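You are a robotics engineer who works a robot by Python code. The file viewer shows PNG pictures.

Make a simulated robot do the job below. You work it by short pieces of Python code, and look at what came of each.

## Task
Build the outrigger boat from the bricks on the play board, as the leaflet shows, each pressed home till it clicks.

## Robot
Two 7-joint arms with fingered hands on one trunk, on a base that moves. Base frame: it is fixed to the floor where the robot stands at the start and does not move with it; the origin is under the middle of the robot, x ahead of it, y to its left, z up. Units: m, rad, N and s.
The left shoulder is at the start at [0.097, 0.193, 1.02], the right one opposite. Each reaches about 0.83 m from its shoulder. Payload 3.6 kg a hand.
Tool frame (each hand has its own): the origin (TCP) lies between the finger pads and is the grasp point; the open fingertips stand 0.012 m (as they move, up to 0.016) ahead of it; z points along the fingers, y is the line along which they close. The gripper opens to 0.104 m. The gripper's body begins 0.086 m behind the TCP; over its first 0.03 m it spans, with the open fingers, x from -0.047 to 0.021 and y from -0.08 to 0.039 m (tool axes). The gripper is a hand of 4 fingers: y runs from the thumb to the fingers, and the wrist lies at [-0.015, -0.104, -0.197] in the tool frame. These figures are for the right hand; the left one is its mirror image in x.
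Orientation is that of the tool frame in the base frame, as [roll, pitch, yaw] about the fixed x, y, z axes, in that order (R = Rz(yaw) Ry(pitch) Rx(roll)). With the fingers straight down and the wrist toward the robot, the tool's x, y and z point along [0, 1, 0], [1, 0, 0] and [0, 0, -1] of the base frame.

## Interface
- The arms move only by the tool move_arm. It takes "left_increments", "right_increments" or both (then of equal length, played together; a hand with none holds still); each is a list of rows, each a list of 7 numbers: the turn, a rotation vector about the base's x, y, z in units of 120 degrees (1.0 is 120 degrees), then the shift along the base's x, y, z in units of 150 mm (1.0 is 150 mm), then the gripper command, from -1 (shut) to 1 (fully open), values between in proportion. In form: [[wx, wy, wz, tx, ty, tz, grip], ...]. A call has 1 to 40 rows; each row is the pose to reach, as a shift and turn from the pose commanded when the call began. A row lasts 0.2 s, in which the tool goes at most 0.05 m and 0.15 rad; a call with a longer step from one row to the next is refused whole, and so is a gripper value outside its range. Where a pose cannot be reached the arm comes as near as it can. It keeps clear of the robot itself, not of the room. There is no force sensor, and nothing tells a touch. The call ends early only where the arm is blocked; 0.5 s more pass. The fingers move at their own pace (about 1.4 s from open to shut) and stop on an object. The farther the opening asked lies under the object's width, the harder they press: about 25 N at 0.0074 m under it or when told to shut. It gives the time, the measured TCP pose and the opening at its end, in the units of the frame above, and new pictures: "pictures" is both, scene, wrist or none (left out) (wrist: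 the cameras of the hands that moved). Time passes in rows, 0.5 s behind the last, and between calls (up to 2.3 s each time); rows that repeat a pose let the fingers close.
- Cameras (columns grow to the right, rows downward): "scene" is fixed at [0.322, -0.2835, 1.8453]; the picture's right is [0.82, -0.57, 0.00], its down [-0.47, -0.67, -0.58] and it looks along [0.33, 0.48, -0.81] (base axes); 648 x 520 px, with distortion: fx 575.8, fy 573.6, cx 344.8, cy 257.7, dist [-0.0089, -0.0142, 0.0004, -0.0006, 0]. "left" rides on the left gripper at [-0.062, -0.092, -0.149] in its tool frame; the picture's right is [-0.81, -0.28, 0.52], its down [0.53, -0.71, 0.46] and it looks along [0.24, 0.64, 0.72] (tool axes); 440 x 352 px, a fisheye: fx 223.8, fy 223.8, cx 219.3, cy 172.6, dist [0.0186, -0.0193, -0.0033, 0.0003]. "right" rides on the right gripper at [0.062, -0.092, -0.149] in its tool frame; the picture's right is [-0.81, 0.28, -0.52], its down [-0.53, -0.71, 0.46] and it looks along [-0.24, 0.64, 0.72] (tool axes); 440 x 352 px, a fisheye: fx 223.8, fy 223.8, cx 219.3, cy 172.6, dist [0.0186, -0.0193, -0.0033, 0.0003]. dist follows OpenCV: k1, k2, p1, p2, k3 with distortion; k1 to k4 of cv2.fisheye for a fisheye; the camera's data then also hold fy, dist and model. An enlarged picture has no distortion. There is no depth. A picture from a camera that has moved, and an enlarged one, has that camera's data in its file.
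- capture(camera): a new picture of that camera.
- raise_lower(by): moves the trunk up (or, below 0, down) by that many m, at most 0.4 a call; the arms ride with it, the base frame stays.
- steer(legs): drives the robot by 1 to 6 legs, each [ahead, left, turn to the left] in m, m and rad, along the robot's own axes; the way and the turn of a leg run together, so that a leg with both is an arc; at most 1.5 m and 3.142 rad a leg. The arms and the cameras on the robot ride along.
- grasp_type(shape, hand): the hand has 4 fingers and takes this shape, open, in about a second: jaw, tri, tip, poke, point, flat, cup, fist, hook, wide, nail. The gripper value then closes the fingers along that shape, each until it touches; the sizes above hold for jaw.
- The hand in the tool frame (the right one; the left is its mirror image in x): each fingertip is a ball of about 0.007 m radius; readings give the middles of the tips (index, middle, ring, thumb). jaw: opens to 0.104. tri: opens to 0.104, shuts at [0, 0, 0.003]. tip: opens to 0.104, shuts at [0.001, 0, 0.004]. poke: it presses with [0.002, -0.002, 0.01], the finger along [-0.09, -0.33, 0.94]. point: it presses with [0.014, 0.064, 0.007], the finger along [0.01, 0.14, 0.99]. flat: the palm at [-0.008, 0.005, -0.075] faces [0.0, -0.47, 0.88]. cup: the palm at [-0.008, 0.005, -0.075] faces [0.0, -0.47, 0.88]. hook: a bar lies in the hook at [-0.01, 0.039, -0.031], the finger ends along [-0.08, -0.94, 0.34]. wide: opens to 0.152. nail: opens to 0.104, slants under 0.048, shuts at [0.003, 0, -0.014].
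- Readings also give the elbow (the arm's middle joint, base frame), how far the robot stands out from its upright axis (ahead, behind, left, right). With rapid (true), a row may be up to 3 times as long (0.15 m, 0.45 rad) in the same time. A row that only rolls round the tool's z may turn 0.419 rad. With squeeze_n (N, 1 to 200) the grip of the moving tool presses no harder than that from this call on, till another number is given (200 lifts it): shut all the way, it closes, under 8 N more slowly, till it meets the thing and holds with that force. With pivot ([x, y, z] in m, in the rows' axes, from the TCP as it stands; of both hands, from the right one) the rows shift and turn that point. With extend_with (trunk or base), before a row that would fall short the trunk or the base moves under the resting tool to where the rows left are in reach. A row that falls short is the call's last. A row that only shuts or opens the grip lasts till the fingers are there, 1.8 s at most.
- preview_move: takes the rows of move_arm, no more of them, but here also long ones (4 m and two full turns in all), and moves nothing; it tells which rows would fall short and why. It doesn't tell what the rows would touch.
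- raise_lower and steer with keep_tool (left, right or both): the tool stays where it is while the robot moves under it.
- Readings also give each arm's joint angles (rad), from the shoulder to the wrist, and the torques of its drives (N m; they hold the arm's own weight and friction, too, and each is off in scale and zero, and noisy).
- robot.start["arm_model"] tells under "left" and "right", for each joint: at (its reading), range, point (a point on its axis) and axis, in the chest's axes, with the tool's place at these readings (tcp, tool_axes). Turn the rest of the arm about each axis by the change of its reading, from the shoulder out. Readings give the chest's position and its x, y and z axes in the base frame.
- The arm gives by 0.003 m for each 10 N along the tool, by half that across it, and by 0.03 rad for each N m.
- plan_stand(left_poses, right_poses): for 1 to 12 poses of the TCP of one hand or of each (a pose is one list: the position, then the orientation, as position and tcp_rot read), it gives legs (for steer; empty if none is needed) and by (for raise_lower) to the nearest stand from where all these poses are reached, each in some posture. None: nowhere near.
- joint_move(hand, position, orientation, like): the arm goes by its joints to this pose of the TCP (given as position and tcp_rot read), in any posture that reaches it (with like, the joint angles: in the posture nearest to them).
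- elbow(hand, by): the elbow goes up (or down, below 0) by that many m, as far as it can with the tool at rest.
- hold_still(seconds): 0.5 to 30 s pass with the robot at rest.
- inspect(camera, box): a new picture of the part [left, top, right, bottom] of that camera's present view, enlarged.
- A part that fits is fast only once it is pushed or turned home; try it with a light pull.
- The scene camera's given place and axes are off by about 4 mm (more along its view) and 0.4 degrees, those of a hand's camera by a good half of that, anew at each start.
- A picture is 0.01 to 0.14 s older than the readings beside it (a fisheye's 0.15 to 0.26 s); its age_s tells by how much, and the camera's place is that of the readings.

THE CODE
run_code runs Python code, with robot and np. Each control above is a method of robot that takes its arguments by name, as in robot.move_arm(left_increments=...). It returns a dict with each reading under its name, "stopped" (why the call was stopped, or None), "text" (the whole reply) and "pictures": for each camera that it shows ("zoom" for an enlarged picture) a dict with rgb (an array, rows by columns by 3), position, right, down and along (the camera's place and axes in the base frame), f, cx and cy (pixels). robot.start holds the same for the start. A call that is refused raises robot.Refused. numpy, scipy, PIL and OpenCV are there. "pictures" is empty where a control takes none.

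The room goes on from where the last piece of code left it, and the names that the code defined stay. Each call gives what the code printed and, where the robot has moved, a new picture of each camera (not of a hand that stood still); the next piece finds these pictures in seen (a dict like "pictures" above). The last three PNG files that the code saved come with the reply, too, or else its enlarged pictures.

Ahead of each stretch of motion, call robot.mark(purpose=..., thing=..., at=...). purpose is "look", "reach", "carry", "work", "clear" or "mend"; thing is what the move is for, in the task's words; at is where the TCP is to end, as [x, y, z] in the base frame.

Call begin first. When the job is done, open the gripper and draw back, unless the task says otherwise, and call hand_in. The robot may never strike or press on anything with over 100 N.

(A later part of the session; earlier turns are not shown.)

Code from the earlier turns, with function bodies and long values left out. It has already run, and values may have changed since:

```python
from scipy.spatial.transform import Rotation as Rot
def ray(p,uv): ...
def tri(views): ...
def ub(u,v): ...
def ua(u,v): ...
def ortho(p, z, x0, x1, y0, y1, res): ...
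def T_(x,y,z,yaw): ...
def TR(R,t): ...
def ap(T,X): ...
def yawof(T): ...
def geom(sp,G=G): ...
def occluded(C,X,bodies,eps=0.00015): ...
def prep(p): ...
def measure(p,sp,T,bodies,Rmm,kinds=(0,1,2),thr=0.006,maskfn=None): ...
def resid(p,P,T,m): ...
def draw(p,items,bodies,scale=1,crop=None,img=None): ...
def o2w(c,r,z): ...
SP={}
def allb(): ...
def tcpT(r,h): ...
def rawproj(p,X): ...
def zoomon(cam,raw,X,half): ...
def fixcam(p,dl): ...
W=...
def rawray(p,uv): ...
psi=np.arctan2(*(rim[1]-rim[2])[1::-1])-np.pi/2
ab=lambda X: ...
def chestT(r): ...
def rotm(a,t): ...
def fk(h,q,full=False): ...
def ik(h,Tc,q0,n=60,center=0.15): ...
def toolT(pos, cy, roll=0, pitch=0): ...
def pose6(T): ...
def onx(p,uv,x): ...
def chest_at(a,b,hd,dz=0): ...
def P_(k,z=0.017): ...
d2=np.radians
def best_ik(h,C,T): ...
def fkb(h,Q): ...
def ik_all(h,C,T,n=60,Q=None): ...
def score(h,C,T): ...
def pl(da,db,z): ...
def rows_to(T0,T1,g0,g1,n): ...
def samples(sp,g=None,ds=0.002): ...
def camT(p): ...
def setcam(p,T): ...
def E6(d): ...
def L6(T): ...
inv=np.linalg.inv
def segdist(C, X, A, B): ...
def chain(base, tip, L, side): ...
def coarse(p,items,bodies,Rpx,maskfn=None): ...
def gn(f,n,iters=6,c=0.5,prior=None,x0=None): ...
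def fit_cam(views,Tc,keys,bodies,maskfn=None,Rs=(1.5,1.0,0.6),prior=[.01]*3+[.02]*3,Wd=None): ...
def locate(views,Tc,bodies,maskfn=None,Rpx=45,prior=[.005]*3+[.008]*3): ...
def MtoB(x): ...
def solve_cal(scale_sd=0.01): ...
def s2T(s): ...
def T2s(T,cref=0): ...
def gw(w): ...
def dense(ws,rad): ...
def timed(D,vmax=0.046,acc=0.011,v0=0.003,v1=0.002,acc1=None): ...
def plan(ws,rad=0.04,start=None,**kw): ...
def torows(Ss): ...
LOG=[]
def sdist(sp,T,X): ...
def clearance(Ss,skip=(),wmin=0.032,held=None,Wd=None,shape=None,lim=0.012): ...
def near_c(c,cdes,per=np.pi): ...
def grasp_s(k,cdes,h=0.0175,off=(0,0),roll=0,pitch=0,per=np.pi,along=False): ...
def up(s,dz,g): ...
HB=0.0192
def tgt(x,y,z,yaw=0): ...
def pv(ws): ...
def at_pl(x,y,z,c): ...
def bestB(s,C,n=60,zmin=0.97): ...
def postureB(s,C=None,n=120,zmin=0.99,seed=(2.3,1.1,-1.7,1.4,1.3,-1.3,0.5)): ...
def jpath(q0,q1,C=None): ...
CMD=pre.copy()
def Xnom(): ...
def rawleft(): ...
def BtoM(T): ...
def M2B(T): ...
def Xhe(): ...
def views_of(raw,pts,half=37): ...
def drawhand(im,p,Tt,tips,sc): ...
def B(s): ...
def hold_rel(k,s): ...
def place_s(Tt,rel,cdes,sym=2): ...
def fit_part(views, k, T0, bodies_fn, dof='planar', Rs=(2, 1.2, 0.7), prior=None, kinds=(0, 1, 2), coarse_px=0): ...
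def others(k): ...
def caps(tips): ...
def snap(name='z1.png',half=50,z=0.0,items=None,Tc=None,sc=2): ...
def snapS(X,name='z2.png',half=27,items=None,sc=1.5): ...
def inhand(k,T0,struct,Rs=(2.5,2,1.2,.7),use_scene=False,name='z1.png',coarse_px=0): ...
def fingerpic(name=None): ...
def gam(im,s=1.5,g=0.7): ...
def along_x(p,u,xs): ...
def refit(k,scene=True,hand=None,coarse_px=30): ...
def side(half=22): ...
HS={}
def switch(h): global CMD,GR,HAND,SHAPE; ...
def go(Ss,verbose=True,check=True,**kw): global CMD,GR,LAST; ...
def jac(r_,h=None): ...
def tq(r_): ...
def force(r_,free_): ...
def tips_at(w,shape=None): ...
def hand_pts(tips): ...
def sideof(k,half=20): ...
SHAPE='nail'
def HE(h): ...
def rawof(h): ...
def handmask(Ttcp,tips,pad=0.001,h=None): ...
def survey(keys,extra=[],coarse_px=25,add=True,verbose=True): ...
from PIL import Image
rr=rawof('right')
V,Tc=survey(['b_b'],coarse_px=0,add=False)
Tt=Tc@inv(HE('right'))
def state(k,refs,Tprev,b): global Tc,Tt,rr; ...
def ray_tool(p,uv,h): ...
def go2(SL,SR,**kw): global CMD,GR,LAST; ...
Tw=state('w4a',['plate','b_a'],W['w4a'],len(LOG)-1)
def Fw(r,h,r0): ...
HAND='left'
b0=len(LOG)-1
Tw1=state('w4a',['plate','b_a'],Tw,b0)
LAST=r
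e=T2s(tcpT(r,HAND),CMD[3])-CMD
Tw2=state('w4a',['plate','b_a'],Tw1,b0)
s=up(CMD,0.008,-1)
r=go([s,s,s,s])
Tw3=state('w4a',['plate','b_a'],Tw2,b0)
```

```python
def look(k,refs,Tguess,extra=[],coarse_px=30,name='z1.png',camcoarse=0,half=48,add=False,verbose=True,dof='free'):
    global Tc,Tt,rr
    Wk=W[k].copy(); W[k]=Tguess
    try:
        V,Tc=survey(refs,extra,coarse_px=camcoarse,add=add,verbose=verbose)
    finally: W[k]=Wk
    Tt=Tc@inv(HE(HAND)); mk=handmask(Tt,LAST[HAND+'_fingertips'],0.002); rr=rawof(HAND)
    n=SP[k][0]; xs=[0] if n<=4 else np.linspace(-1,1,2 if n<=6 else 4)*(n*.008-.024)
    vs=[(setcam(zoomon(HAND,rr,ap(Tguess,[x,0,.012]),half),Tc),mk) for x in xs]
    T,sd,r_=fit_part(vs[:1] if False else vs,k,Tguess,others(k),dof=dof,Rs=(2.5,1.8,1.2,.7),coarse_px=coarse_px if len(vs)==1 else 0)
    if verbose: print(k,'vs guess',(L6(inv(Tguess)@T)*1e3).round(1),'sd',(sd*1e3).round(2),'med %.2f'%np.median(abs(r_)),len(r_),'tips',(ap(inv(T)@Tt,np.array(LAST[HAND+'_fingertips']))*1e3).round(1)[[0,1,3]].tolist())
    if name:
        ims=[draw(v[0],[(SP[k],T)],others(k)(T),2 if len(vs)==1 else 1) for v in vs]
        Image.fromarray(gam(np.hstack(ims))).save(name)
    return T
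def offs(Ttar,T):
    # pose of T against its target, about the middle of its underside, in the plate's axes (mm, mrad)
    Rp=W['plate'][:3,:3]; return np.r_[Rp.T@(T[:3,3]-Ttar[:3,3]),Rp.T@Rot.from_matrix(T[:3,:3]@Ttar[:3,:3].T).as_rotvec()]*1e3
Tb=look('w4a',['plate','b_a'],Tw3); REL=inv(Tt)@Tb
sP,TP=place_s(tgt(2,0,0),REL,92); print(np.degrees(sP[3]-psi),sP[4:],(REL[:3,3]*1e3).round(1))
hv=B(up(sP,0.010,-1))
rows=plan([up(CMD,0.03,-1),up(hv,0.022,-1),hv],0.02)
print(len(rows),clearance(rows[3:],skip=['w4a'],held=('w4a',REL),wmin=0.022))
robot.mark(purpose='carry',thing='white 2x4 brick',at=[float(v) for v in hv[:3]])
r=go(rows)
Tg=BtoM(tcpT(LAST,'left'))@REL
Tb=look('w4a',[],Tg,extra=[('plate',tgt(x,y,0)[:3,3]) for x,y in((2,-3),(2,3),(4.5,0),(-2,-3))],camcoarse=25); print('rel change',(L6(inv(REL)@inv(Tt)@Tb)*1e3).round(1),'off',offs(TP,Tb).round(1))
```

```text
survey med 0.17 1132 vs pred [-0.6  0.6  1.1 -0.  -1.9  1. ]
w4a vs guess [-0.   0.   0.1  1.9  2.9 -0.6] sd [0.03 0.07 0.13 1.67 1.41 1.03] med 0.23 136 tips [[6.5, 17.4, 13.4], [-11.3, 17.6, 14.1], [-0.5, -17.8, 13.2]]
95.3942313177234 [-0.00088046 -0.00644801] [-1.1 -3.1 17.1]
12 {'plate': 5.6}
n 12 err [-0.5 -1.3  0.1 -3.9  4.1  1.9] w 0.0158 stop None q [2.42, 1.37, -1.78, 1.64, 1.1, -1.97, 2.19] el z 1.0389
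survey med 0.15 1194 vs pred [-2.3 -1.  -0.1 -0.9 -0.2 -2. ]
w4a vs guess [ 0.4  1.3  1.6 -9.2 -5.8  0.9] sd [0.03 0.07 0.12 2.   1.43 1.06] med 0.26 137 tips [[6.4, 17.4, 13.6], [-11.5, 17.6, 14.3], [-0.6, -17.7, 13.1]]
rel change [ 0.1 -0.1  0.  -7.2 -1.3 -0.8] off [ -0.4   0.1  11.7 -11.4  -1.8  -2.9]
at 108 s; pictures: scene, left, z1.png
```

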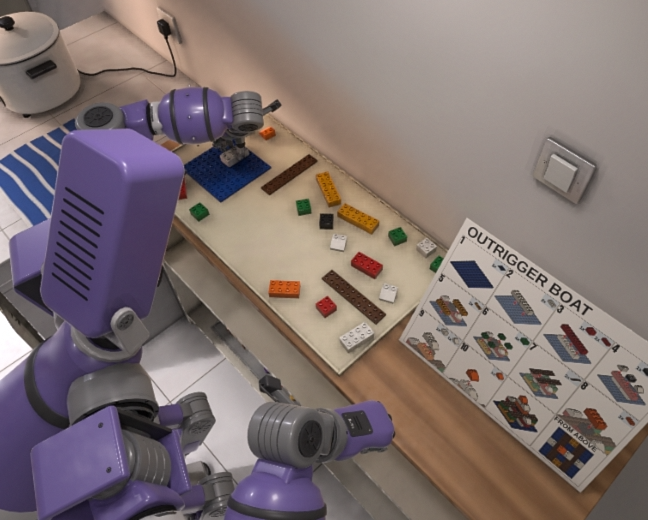

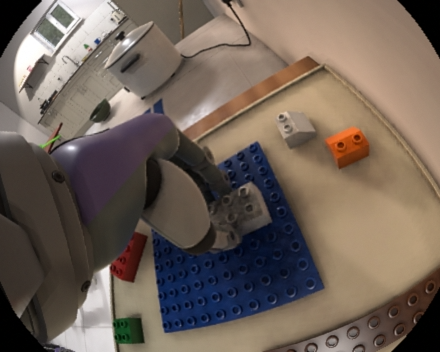

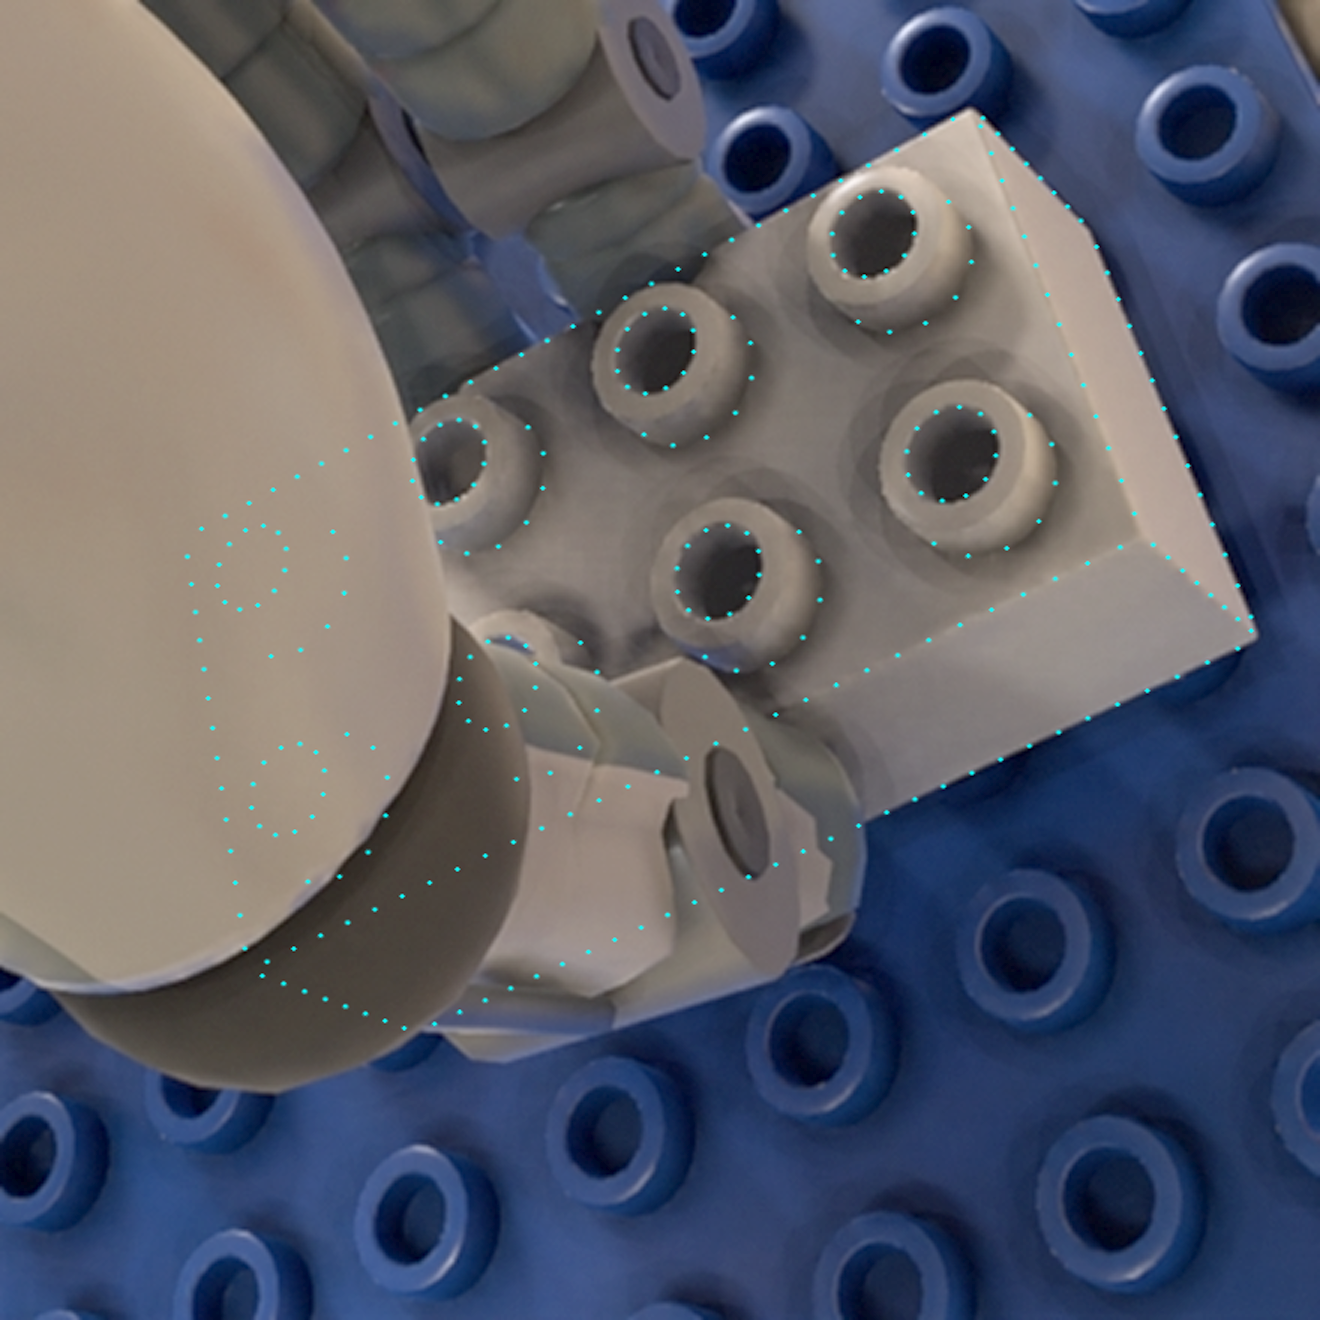

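```python
def corr(TP,Tb,dz,g=-1):
    return np.r_[T2s(M2B(T_(0,0,dz,0)@TP)@inv(M2B(Tb))@s2T(CMD),CMD[3]),g]
def Fnow(r0): return Fw(LAST,HAND,r0)[0].round(1)
r_free=LAST
s=corr(TP,Tb,0.0)
robot.mark(purpose='work',thing='white 2x4 brick',at=[float(v) for v in s[:3]])
r=go([up(s,.007,-1),up(s,.004,-1),up(s,.002,-1),s,s])
print('F',Fnow(r_free))
EX=[('plate',tgt(x,y,0)[:3,3]) for x,y in((2,-3),(2,3),(4.5,0),(-2,-3))]
Tb=look('w4a',[],BtoM(tcpT(LAST,'left'))@REL,extra=EX,camcoarse=25); print('rel change',(L6(inv(REL)@inv(Tt)@Tb)*1e3).round(1),'off',offs(TP,Tb).round(1))
```

```text
n 5 err [ 0.1  0.4  4.4  6.2 -4.  -0.6] w 0.0171 stop None q [2.4, 1.36, -1.79, 1.64, 1.09, -1.96, 2.21] el z 1.0359
F [-1.2  3.7  9.7]
survey med 0.17 1149 vs pred [-1.2  1.9  0.   2.2  3.7  4.3]
w4a vs guess [-0.6 -0.4  0.2  7.9  2.8 -9.4] sd [0.03 0.07 0.12 1.74 1.48 1.13] med 0.24 137 tips [[7.0, 17.7, 13.5], [-9.8, 18.3, 14.2], [-0.1, -19.8, 14.5]]
rel change [ 0.   0.3 -0.5 10.2  5.3 -3.6] off [ 0.1 -0.1  2.9 20.2  0.8 -0.2]
at 109 s; pictures: scene, left, z1.png
```

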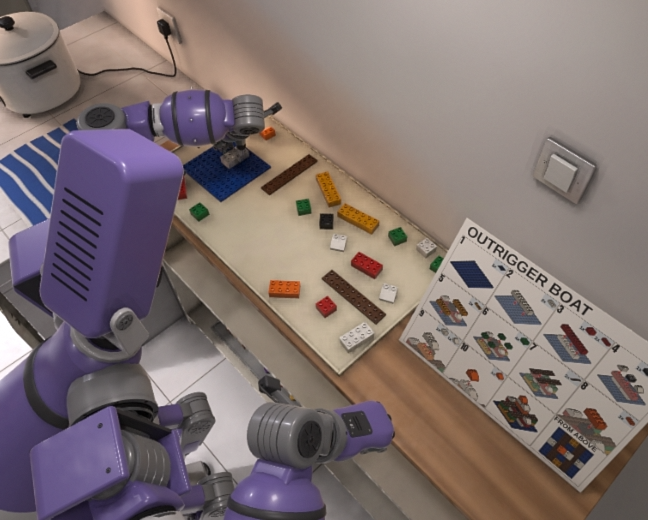

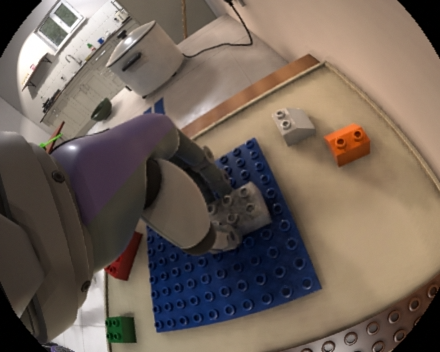

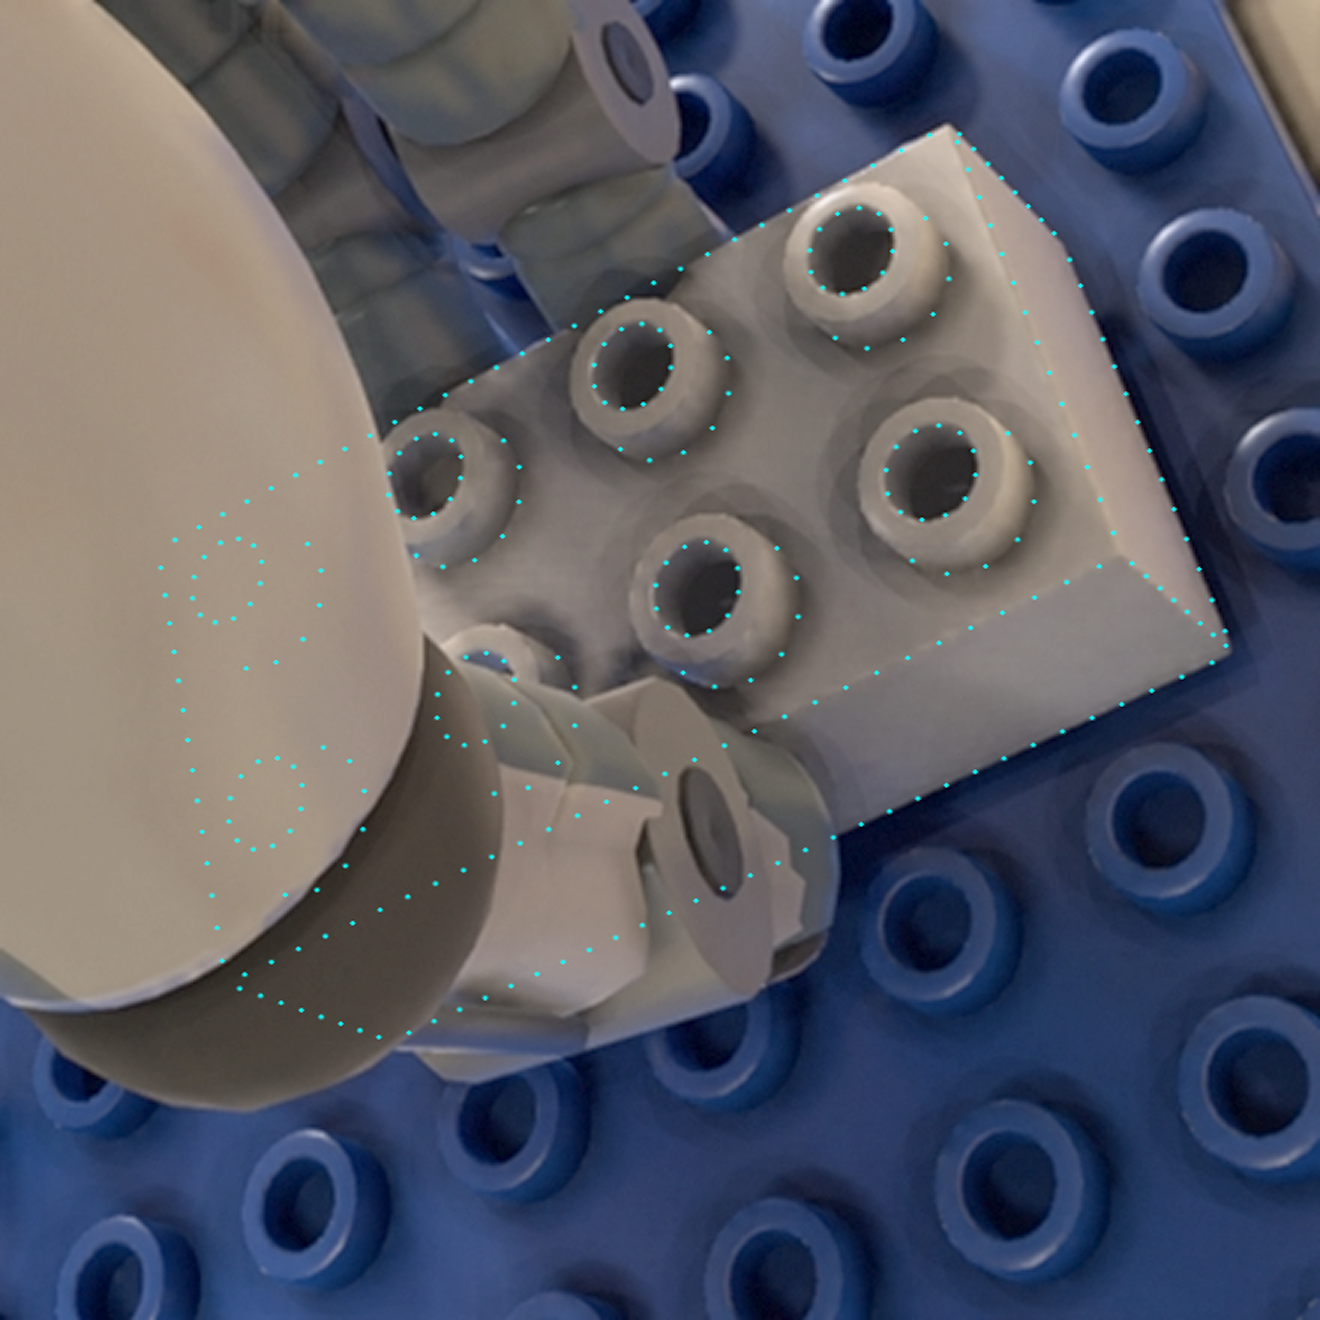

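```python
s=up(CMD,-0.006,-1)
r=go([up(s,.004,-1),up(s,.002,-1),s,s])
print('F',Fnow(r_free))
Tb=look('w4a',[],Tb,extra=EX,camcoarse=25); print('rel change',(L6(inv(REL)@inv(Tt)@Tb)*1e3).round(1),'off',offs(TP,Tb).round(1))
```

```text
n 4 err [-0.   1.1  5.7  2.2 -1.   2.4] w 0.0176 stop None q [2.39, 1.36, -1.79, 1.64, 1.09, -1.95, 2.22] el z 1.0382
F [-0.3  2.3  9.9]
survey med 0.17 1123 vs pred [-1.6  1.8 -0.9  2.3  4.3  4.5]
w4a vs guess [ -0.    0.   -1.3 -40.5  15.2   0.6] sd [0.03 0.07 0.12 1.66 1.46 1.17] med 0.27 140 tips [[5.6, 16.1, 9.5], [-10.5, 17.5, 10.3], [-2.4, -18.1, 9.4]]
rel change [  0.7   0.7   4.  -28.9  19.4   0.2] off [  0.    0.    1.7 -20.2  16.    0.5]
at 110 s; pictures: scene, left, z1.png
```

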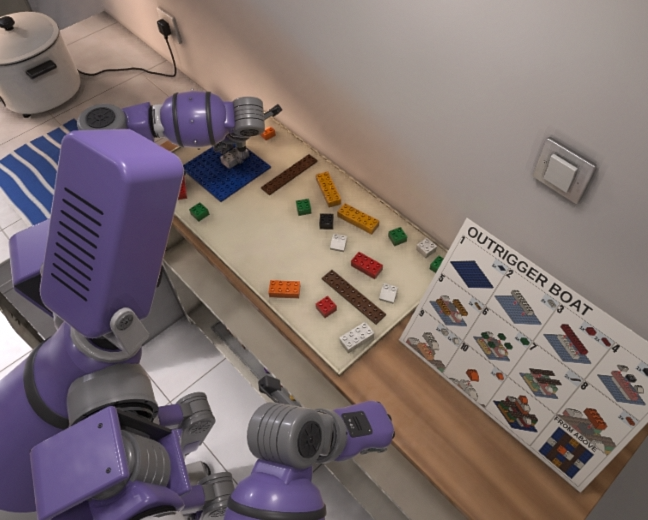

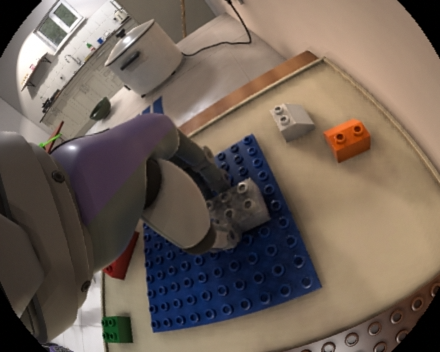

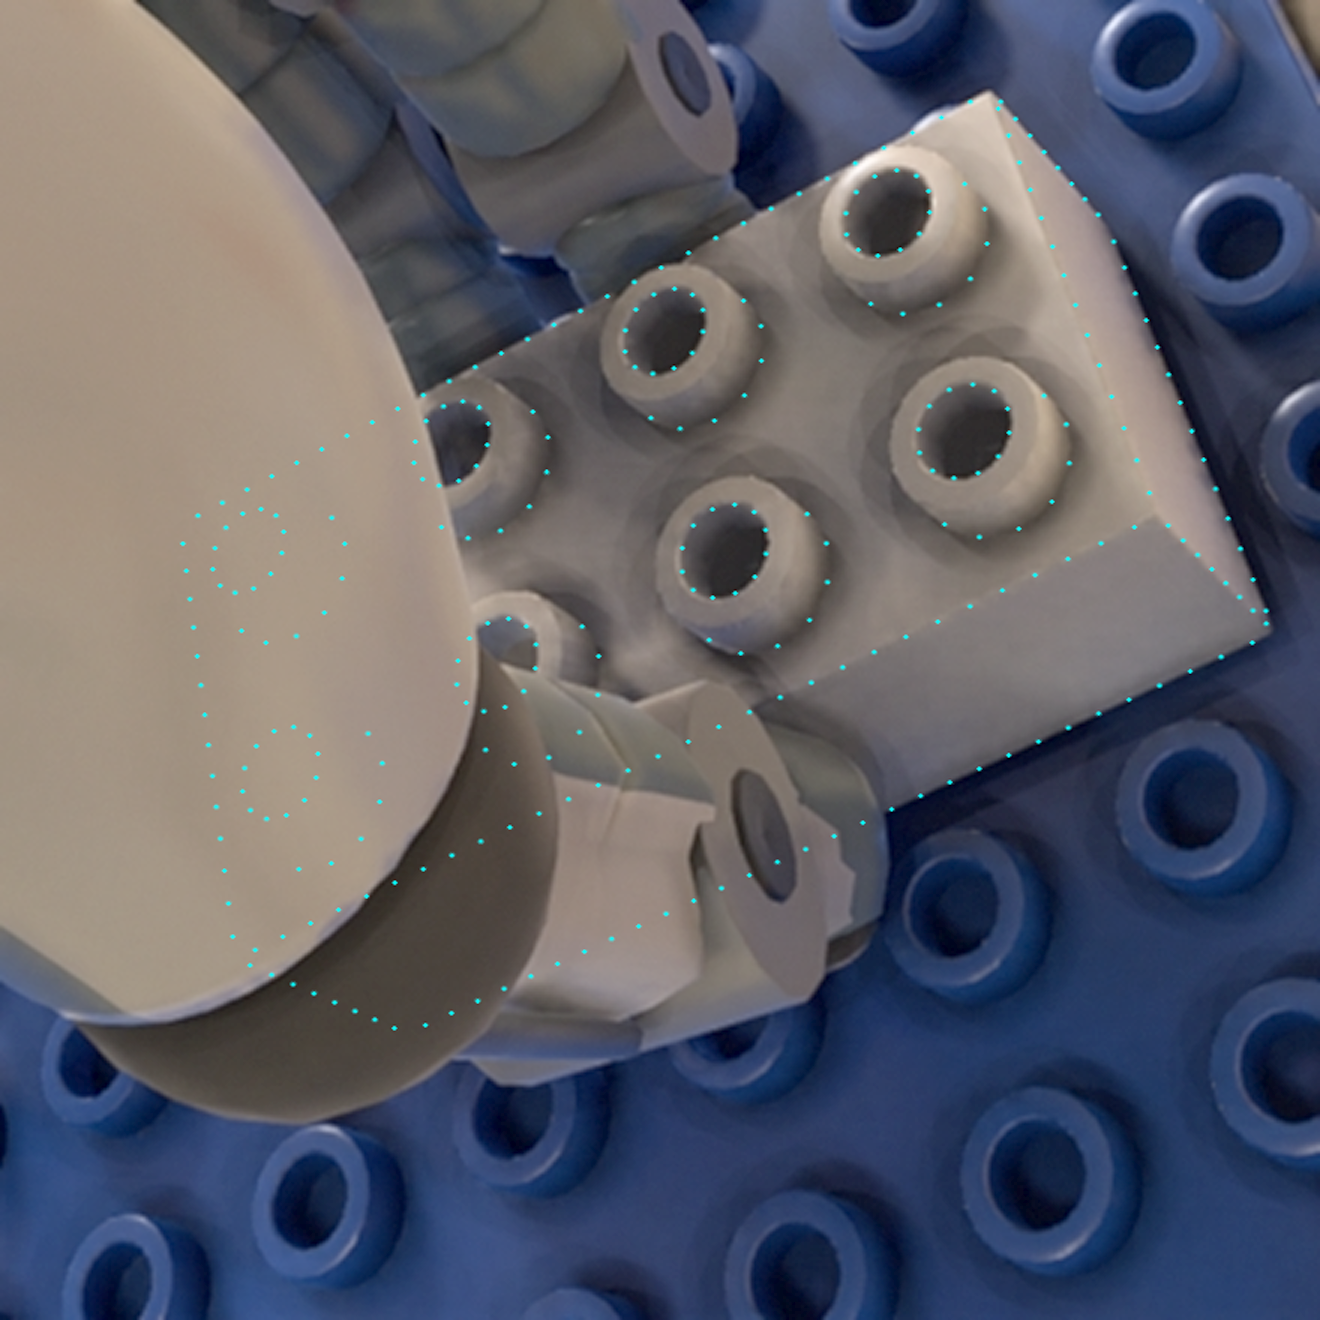

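```python
def top_s(TP,cdes,dz,g,off=(0,0),h=HB):
    # tool pose (base frame) whose tips rest on the studs of a seated part; dz below 0 presses
    c=near_c(yawof(TP)+np.pi/2,psi+d2(cdes),np.pi/2)
    return B(np.r_[ap(TP,[off[0],off[1],h+0.0043+0.007+0.0033+dz]),c,0,0,g])
go_=gw(0.042); gc=gw(0.003)
t=lambda dz,g:top_s(TP,92,dz,g)
print((t(0,0)[:6]-CMD)*1e3)
c0=np.r_[CMD,0]
mix=lambda f,dz,g:np.r_[(c0+(t(0,0)-c0)*f)[:2],c0[2]+dz,(c0+(t(0,0)-c0)*f)[3:6],g]
rows=[up(CMD,.003,go_),up(CMD,.006,go_),up(CMD,.012,go_),mix(.5,.023,go_),t(.005,gw(.02)),t(.006,gc),t(.006,gc),t(.004,gc),t(0,gc),t(-.004,gc),t(-.008,gc),t(-.008,gc)]
robot.mark(purpose='work',thing='white 2x4 brick',at=[float(v) for v in rows[-1][:3]])
r=go(rows)
print('F',Fnow(r_free),(np.array(r['left_fingertips'])*1e3).round(1).tolist())
Tb=look('w4a',[],Tb,extra=EX,camcoarse=25); print('off',offs(TP,Tb).round(1))
```

```text
[  1.30435068  -2.42967679  24.33998363 -65.85715794  -0.21564697
  17.91066113]
n 12 err [-0.6  1.   4.8  2.1  1.2 -3.6] w 0.0065 stop None q [2.4, 1.38, -1.75, 1.67, 1.07, -1.96, 2.13] el z 1.0376
F [-0.8  2.  11.8] [[-7.4, 6.9, 2.6], [9.4, 3.3, 1.0], [25.0, -7.6, -61.3], [-1.3, -6.4, 1.9]]
survey med 0.19 1315 vs pred [-1.6  1.6  0.5 12.2  8.9 13.2]
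w4a vs guess [  0.1  -0.1  -0.1  35.5 -50.9  -0.9] sd [0.03 0.08 0.17 1.69 1.6  0.97] med 0.20 124 tips [[8.0, 7.6, 26.0], [-8.8, 4.4, 28.2], [1.7, -5.5, 27.1]]
off [  0.1  -0.1   1.6  15.3 -34.9  -0.1]
at 112 s; pictures: scene, left, z1.png
```

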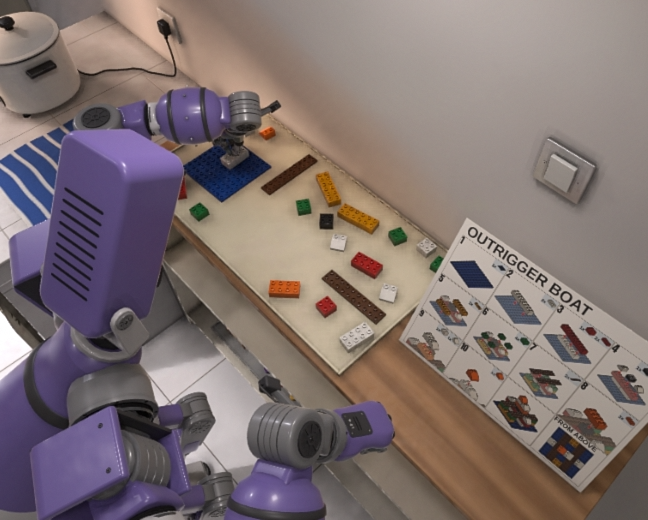

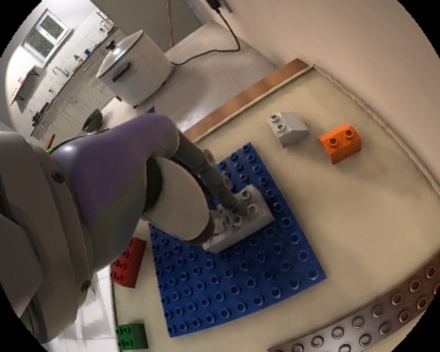

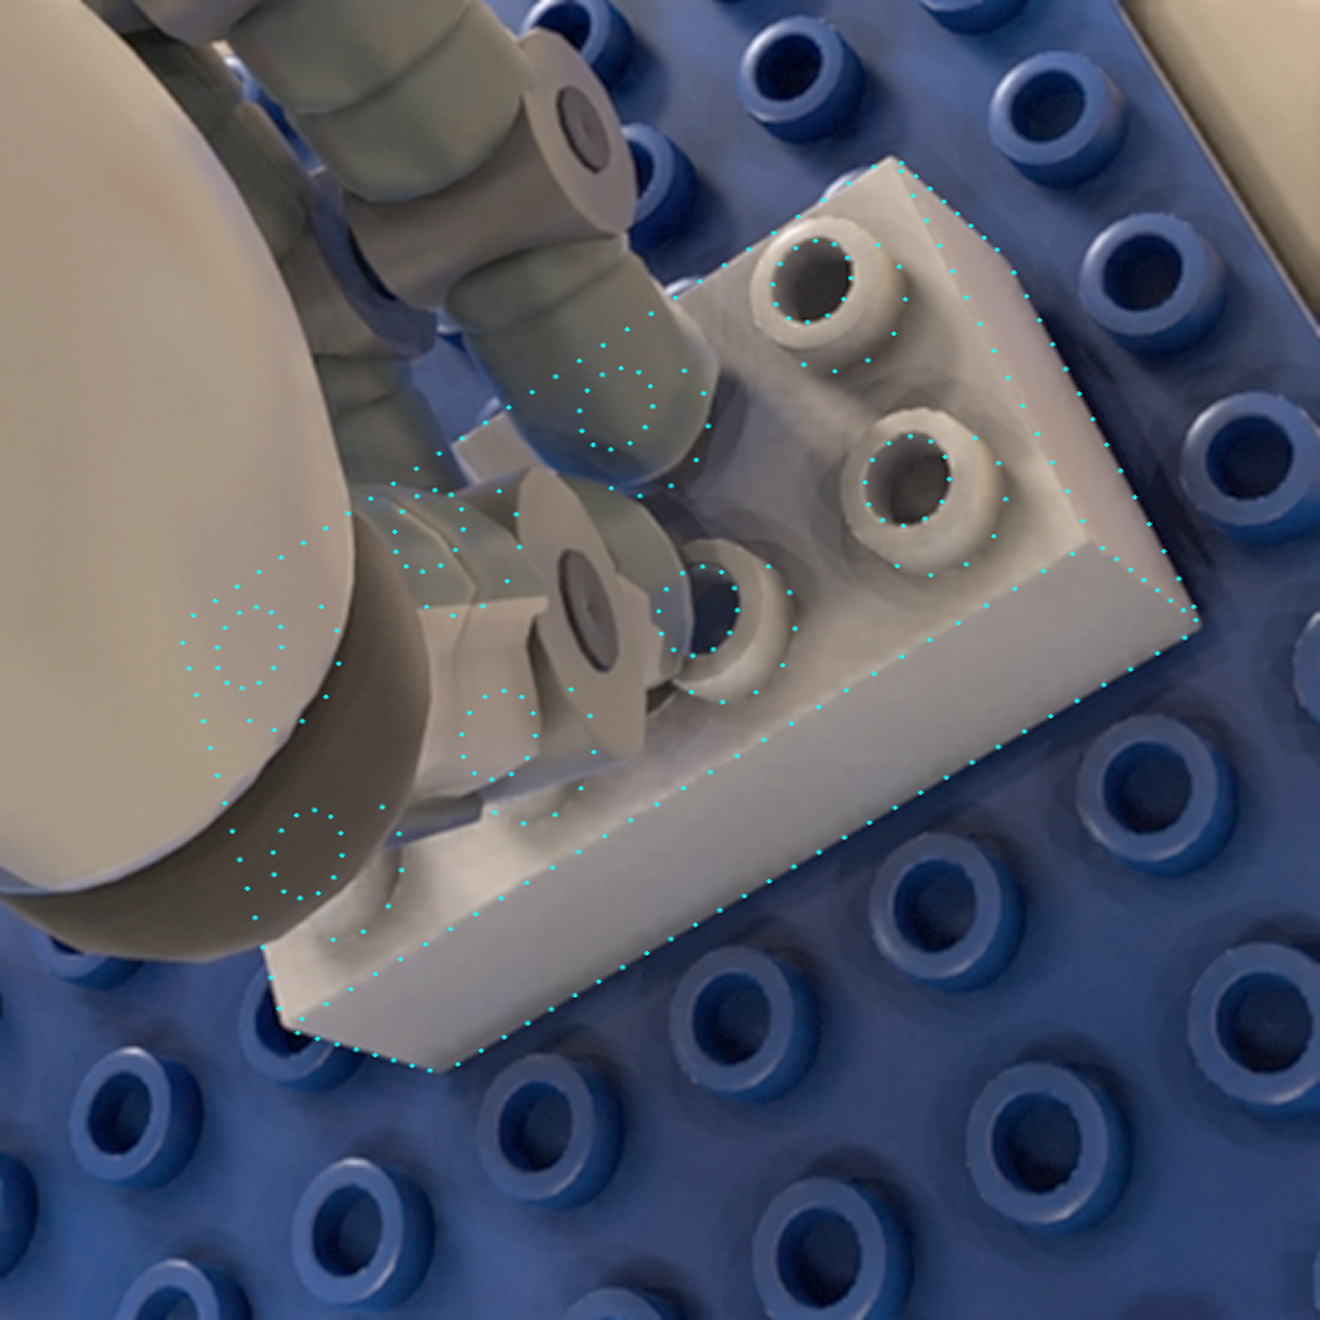

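```python
s=up(CMD,-0.007,gc)
r=go([up(s,.004,gc),up(s,.0015,gc),s,s])
print('F',Fnow(r_free),(np.array(r['left_fingertips'])*1e3).round(1).tolist())
Tb=look('w4a',[],Tb,extra=EX,camcoarse=25); print('off',offs(TP,Tb).round(1))
```

```text
n 4 err [-0.5  1.5  9.9  2.1  0.2 -2.6] w 0.0075 stop None q [2.4, 1.38, -1.75, 1.66, 1.07, -1.96, 2.13] el z 1.0376
F [-1.2  2.  23.2] [[-8.5, 6.0, 2.1], [9.4, 3.3, 1.0], [25.3, -4.6, -64.5], [-1.3, -6.4, 1.9]]
survey med 0.21 1316 vs pred [-1.2  2.1 -0.6 11.9 10.7 14.5]
w4a vs guess [  0.1  -0.2  -0.  -11.3  -2.2  -0. ] sd [0.04 0.07 0.16 1.7  1.63 0.98] med 0.17 122 tips [[9.1, 6.6, 25.4], [-8.8, 4.2, 27.1], [1.7, -5.7, 25.9]]
off [  0.2  -0.2   1.6   4.  -37.1  -0.4]
at 113 s; pictures: scene, z1.png
```

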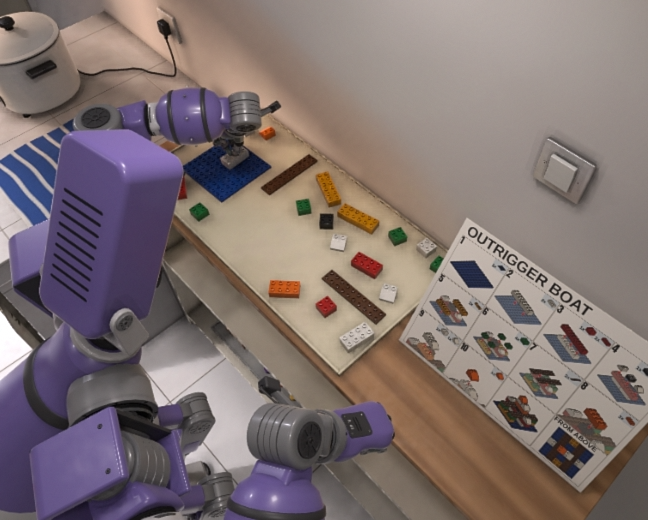

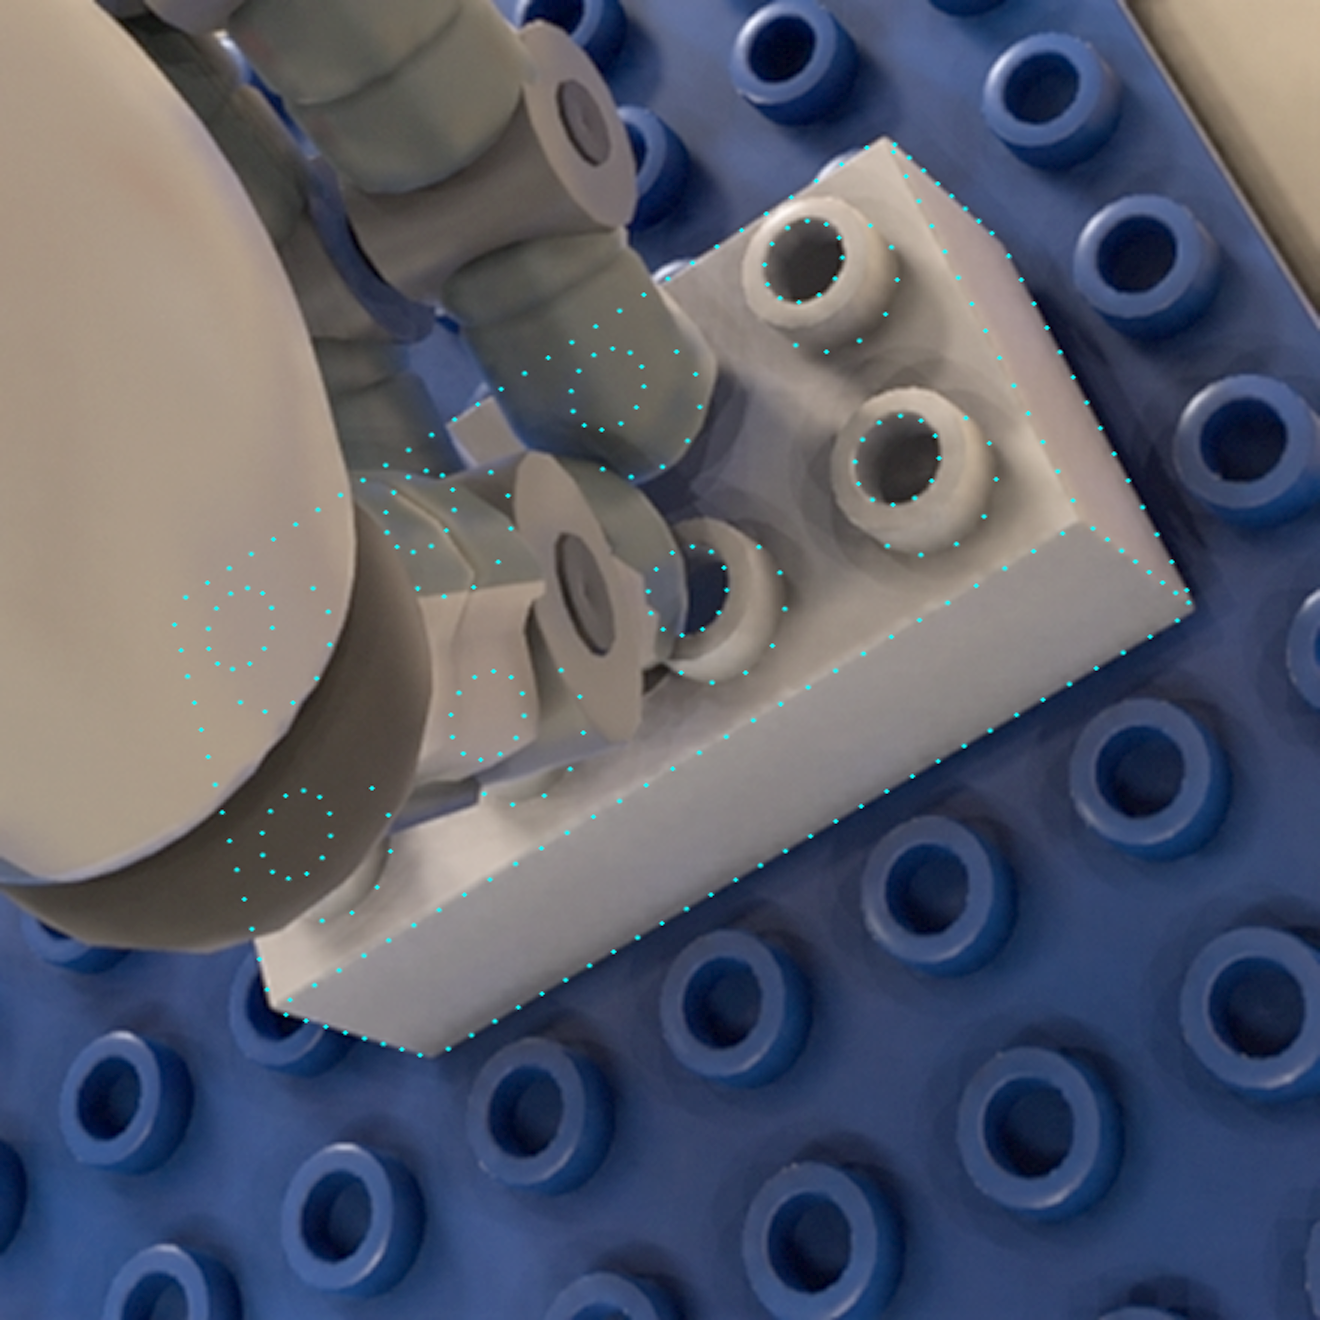

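```python
s=up(CMD,-0.0075,gc)
r=go([up(s,.0045,gc),up(s,.002,gc),s,s])
print('F',Fnow(r_free),(np.array(r['left_fingertips'])*1e3).round(1).tolist())
Tb=look('w4a',[],Tb,extra=EX,camcoarse=25); print('off',offs(TP,Tb).round(1))
```

```text
n 4 err [  0.3  -0.3  15.3   4.1 -14.8   8.6] w 0.0076 stop None q [2.38, 1.38, -1.74, 1.67, 1.07, -1.94, 2.15] el z 1.0369
F [ 0.1  1.9 32.2] [[-7.7, 5.6, 1.2], [9.3, 3.0, 1.2], [25.3, -4.6, -64.5], [0.3, -5.7, 0.9]]
survey med 0.62 1248 vs pred [-2.3  2.6  0.5  7.  12.2  7.7]
w4a vs guess [-0.3  0.3 -0.6 -2.1 31.9  5.4] sd [0.04 0.1  0.21 1.66 1.84 1.06] med 0.15 115 tips [[8.6, 4.6, 25.0], [-8.4, 2.3, 24.7], [0.5, -6.6, 25.3]]
off [-0.1  0.1  1.   1.8 -5.2  5. ]
at 114 s; pictures: scene, z1.png
```

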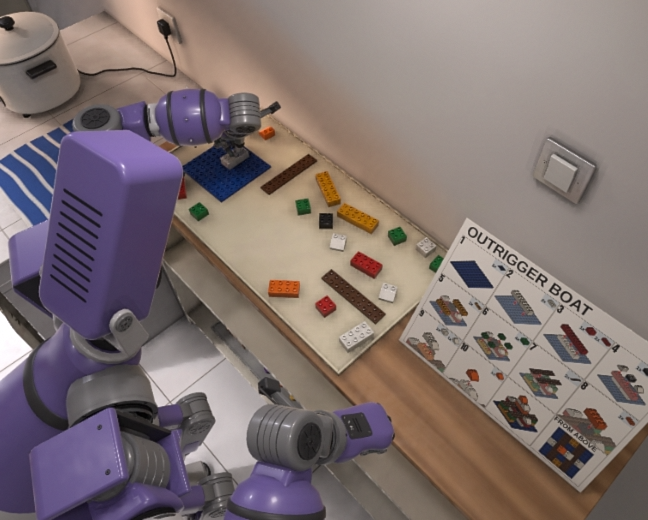

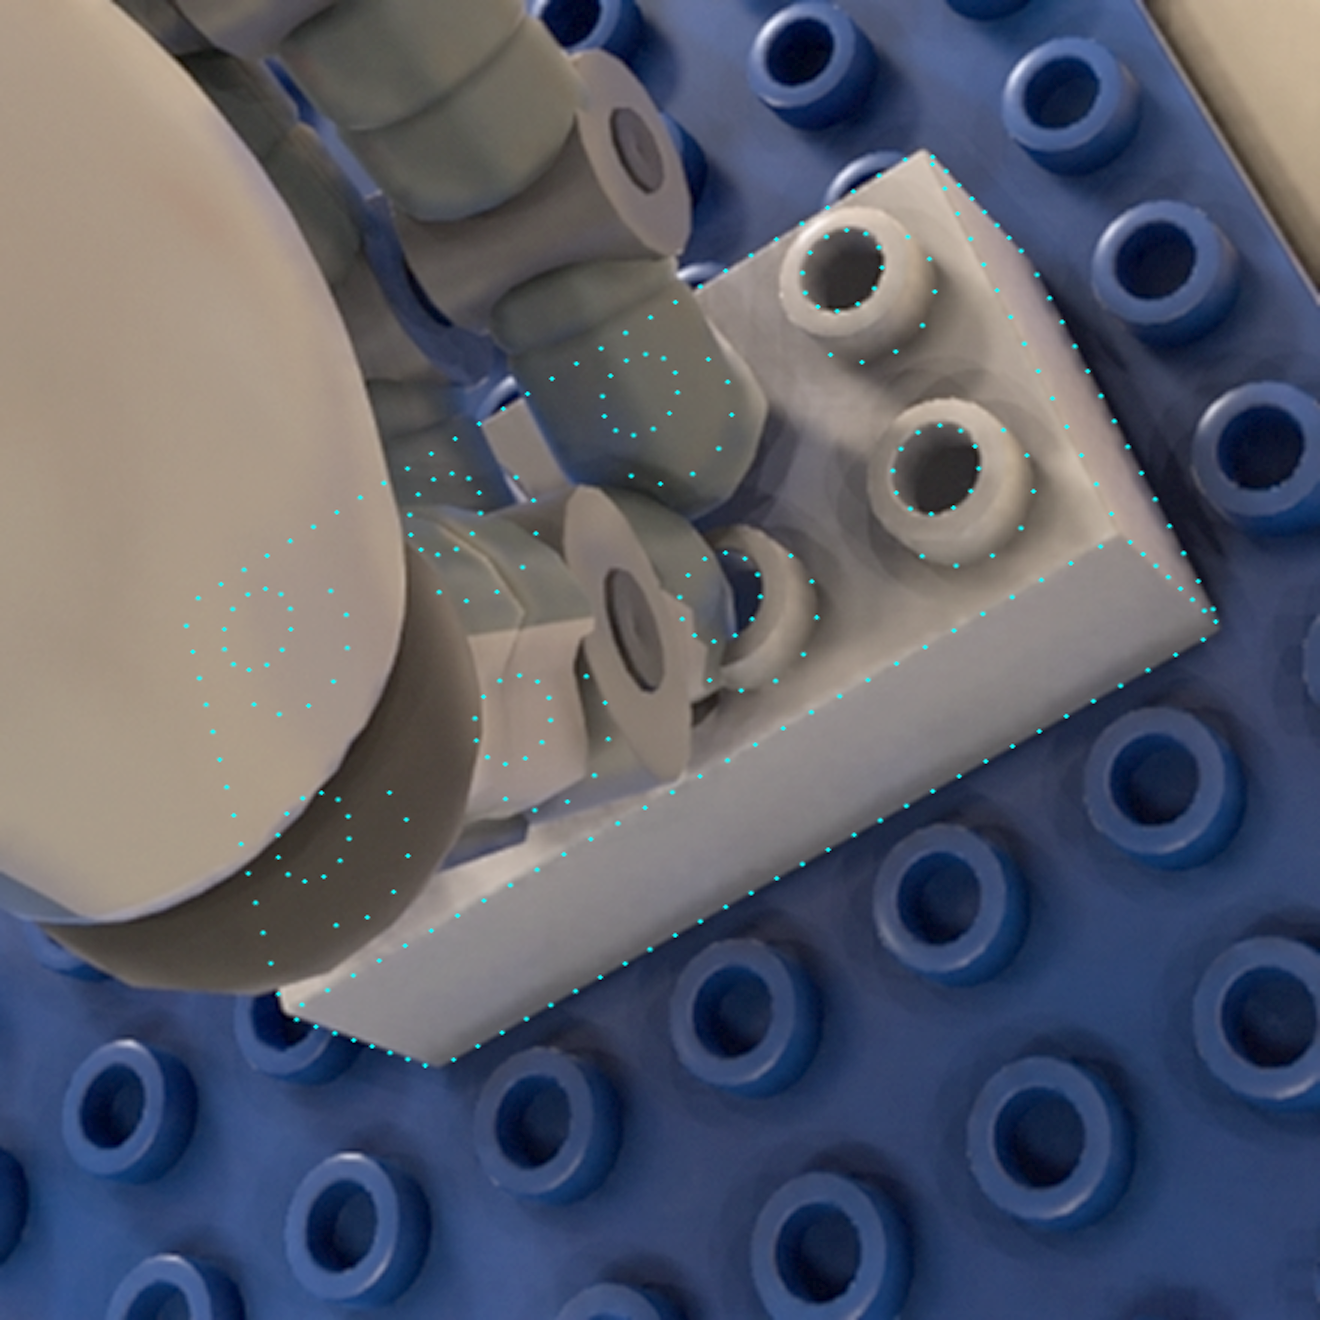

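```python
def hold(t):
    global LAST
    r=robot.hold_still(seconds=t); LAST=r; e=T2s(tcpT(r,HAND),CMD[3])-CMD; LOG.append((CMD.copy(),e,r,HAND)); return r
r=hold(0.5)
print('F',Fnow(r_free),(LOG[-1][1]*1e3).round(1),(np.array(r['left_fingertips'])*1e3).round(1).tolist())
Tb=look('w4a',[],Tb,extra=EX,camcoarse=25); print('off',offs(TP,Tb).round(1))
```

```text
F [ 0.9 -1.1 31.2] [  1.   -2.8  15.8   1.1 -17.8   1.6] [[-8.1, 4.1, 0.7], [9.3, 3.0, 1.2], [25.3, -4.6, -64.5], [0.2, -5.6, 0.8]]
survey med 0.18 1285 vs pred [-0.7  3.5 -1.   9.9  7.5 13.6]
w4a vs guess [-0.  -0.2 -0.6  3.3  5.2 -4.1] sd [0.04 0.1  0.2  1.82 1.87 1.27] med 0.16 109 tips [[9.1, 1.4, 25.8], [-8.3, 0.6, 25.0], [0.6, -8.2, 25.6]]
off [-0.1 -0.1  0.4  5.1 -0.   1. ]
at 115 s; pictures: scene, z1.png
```

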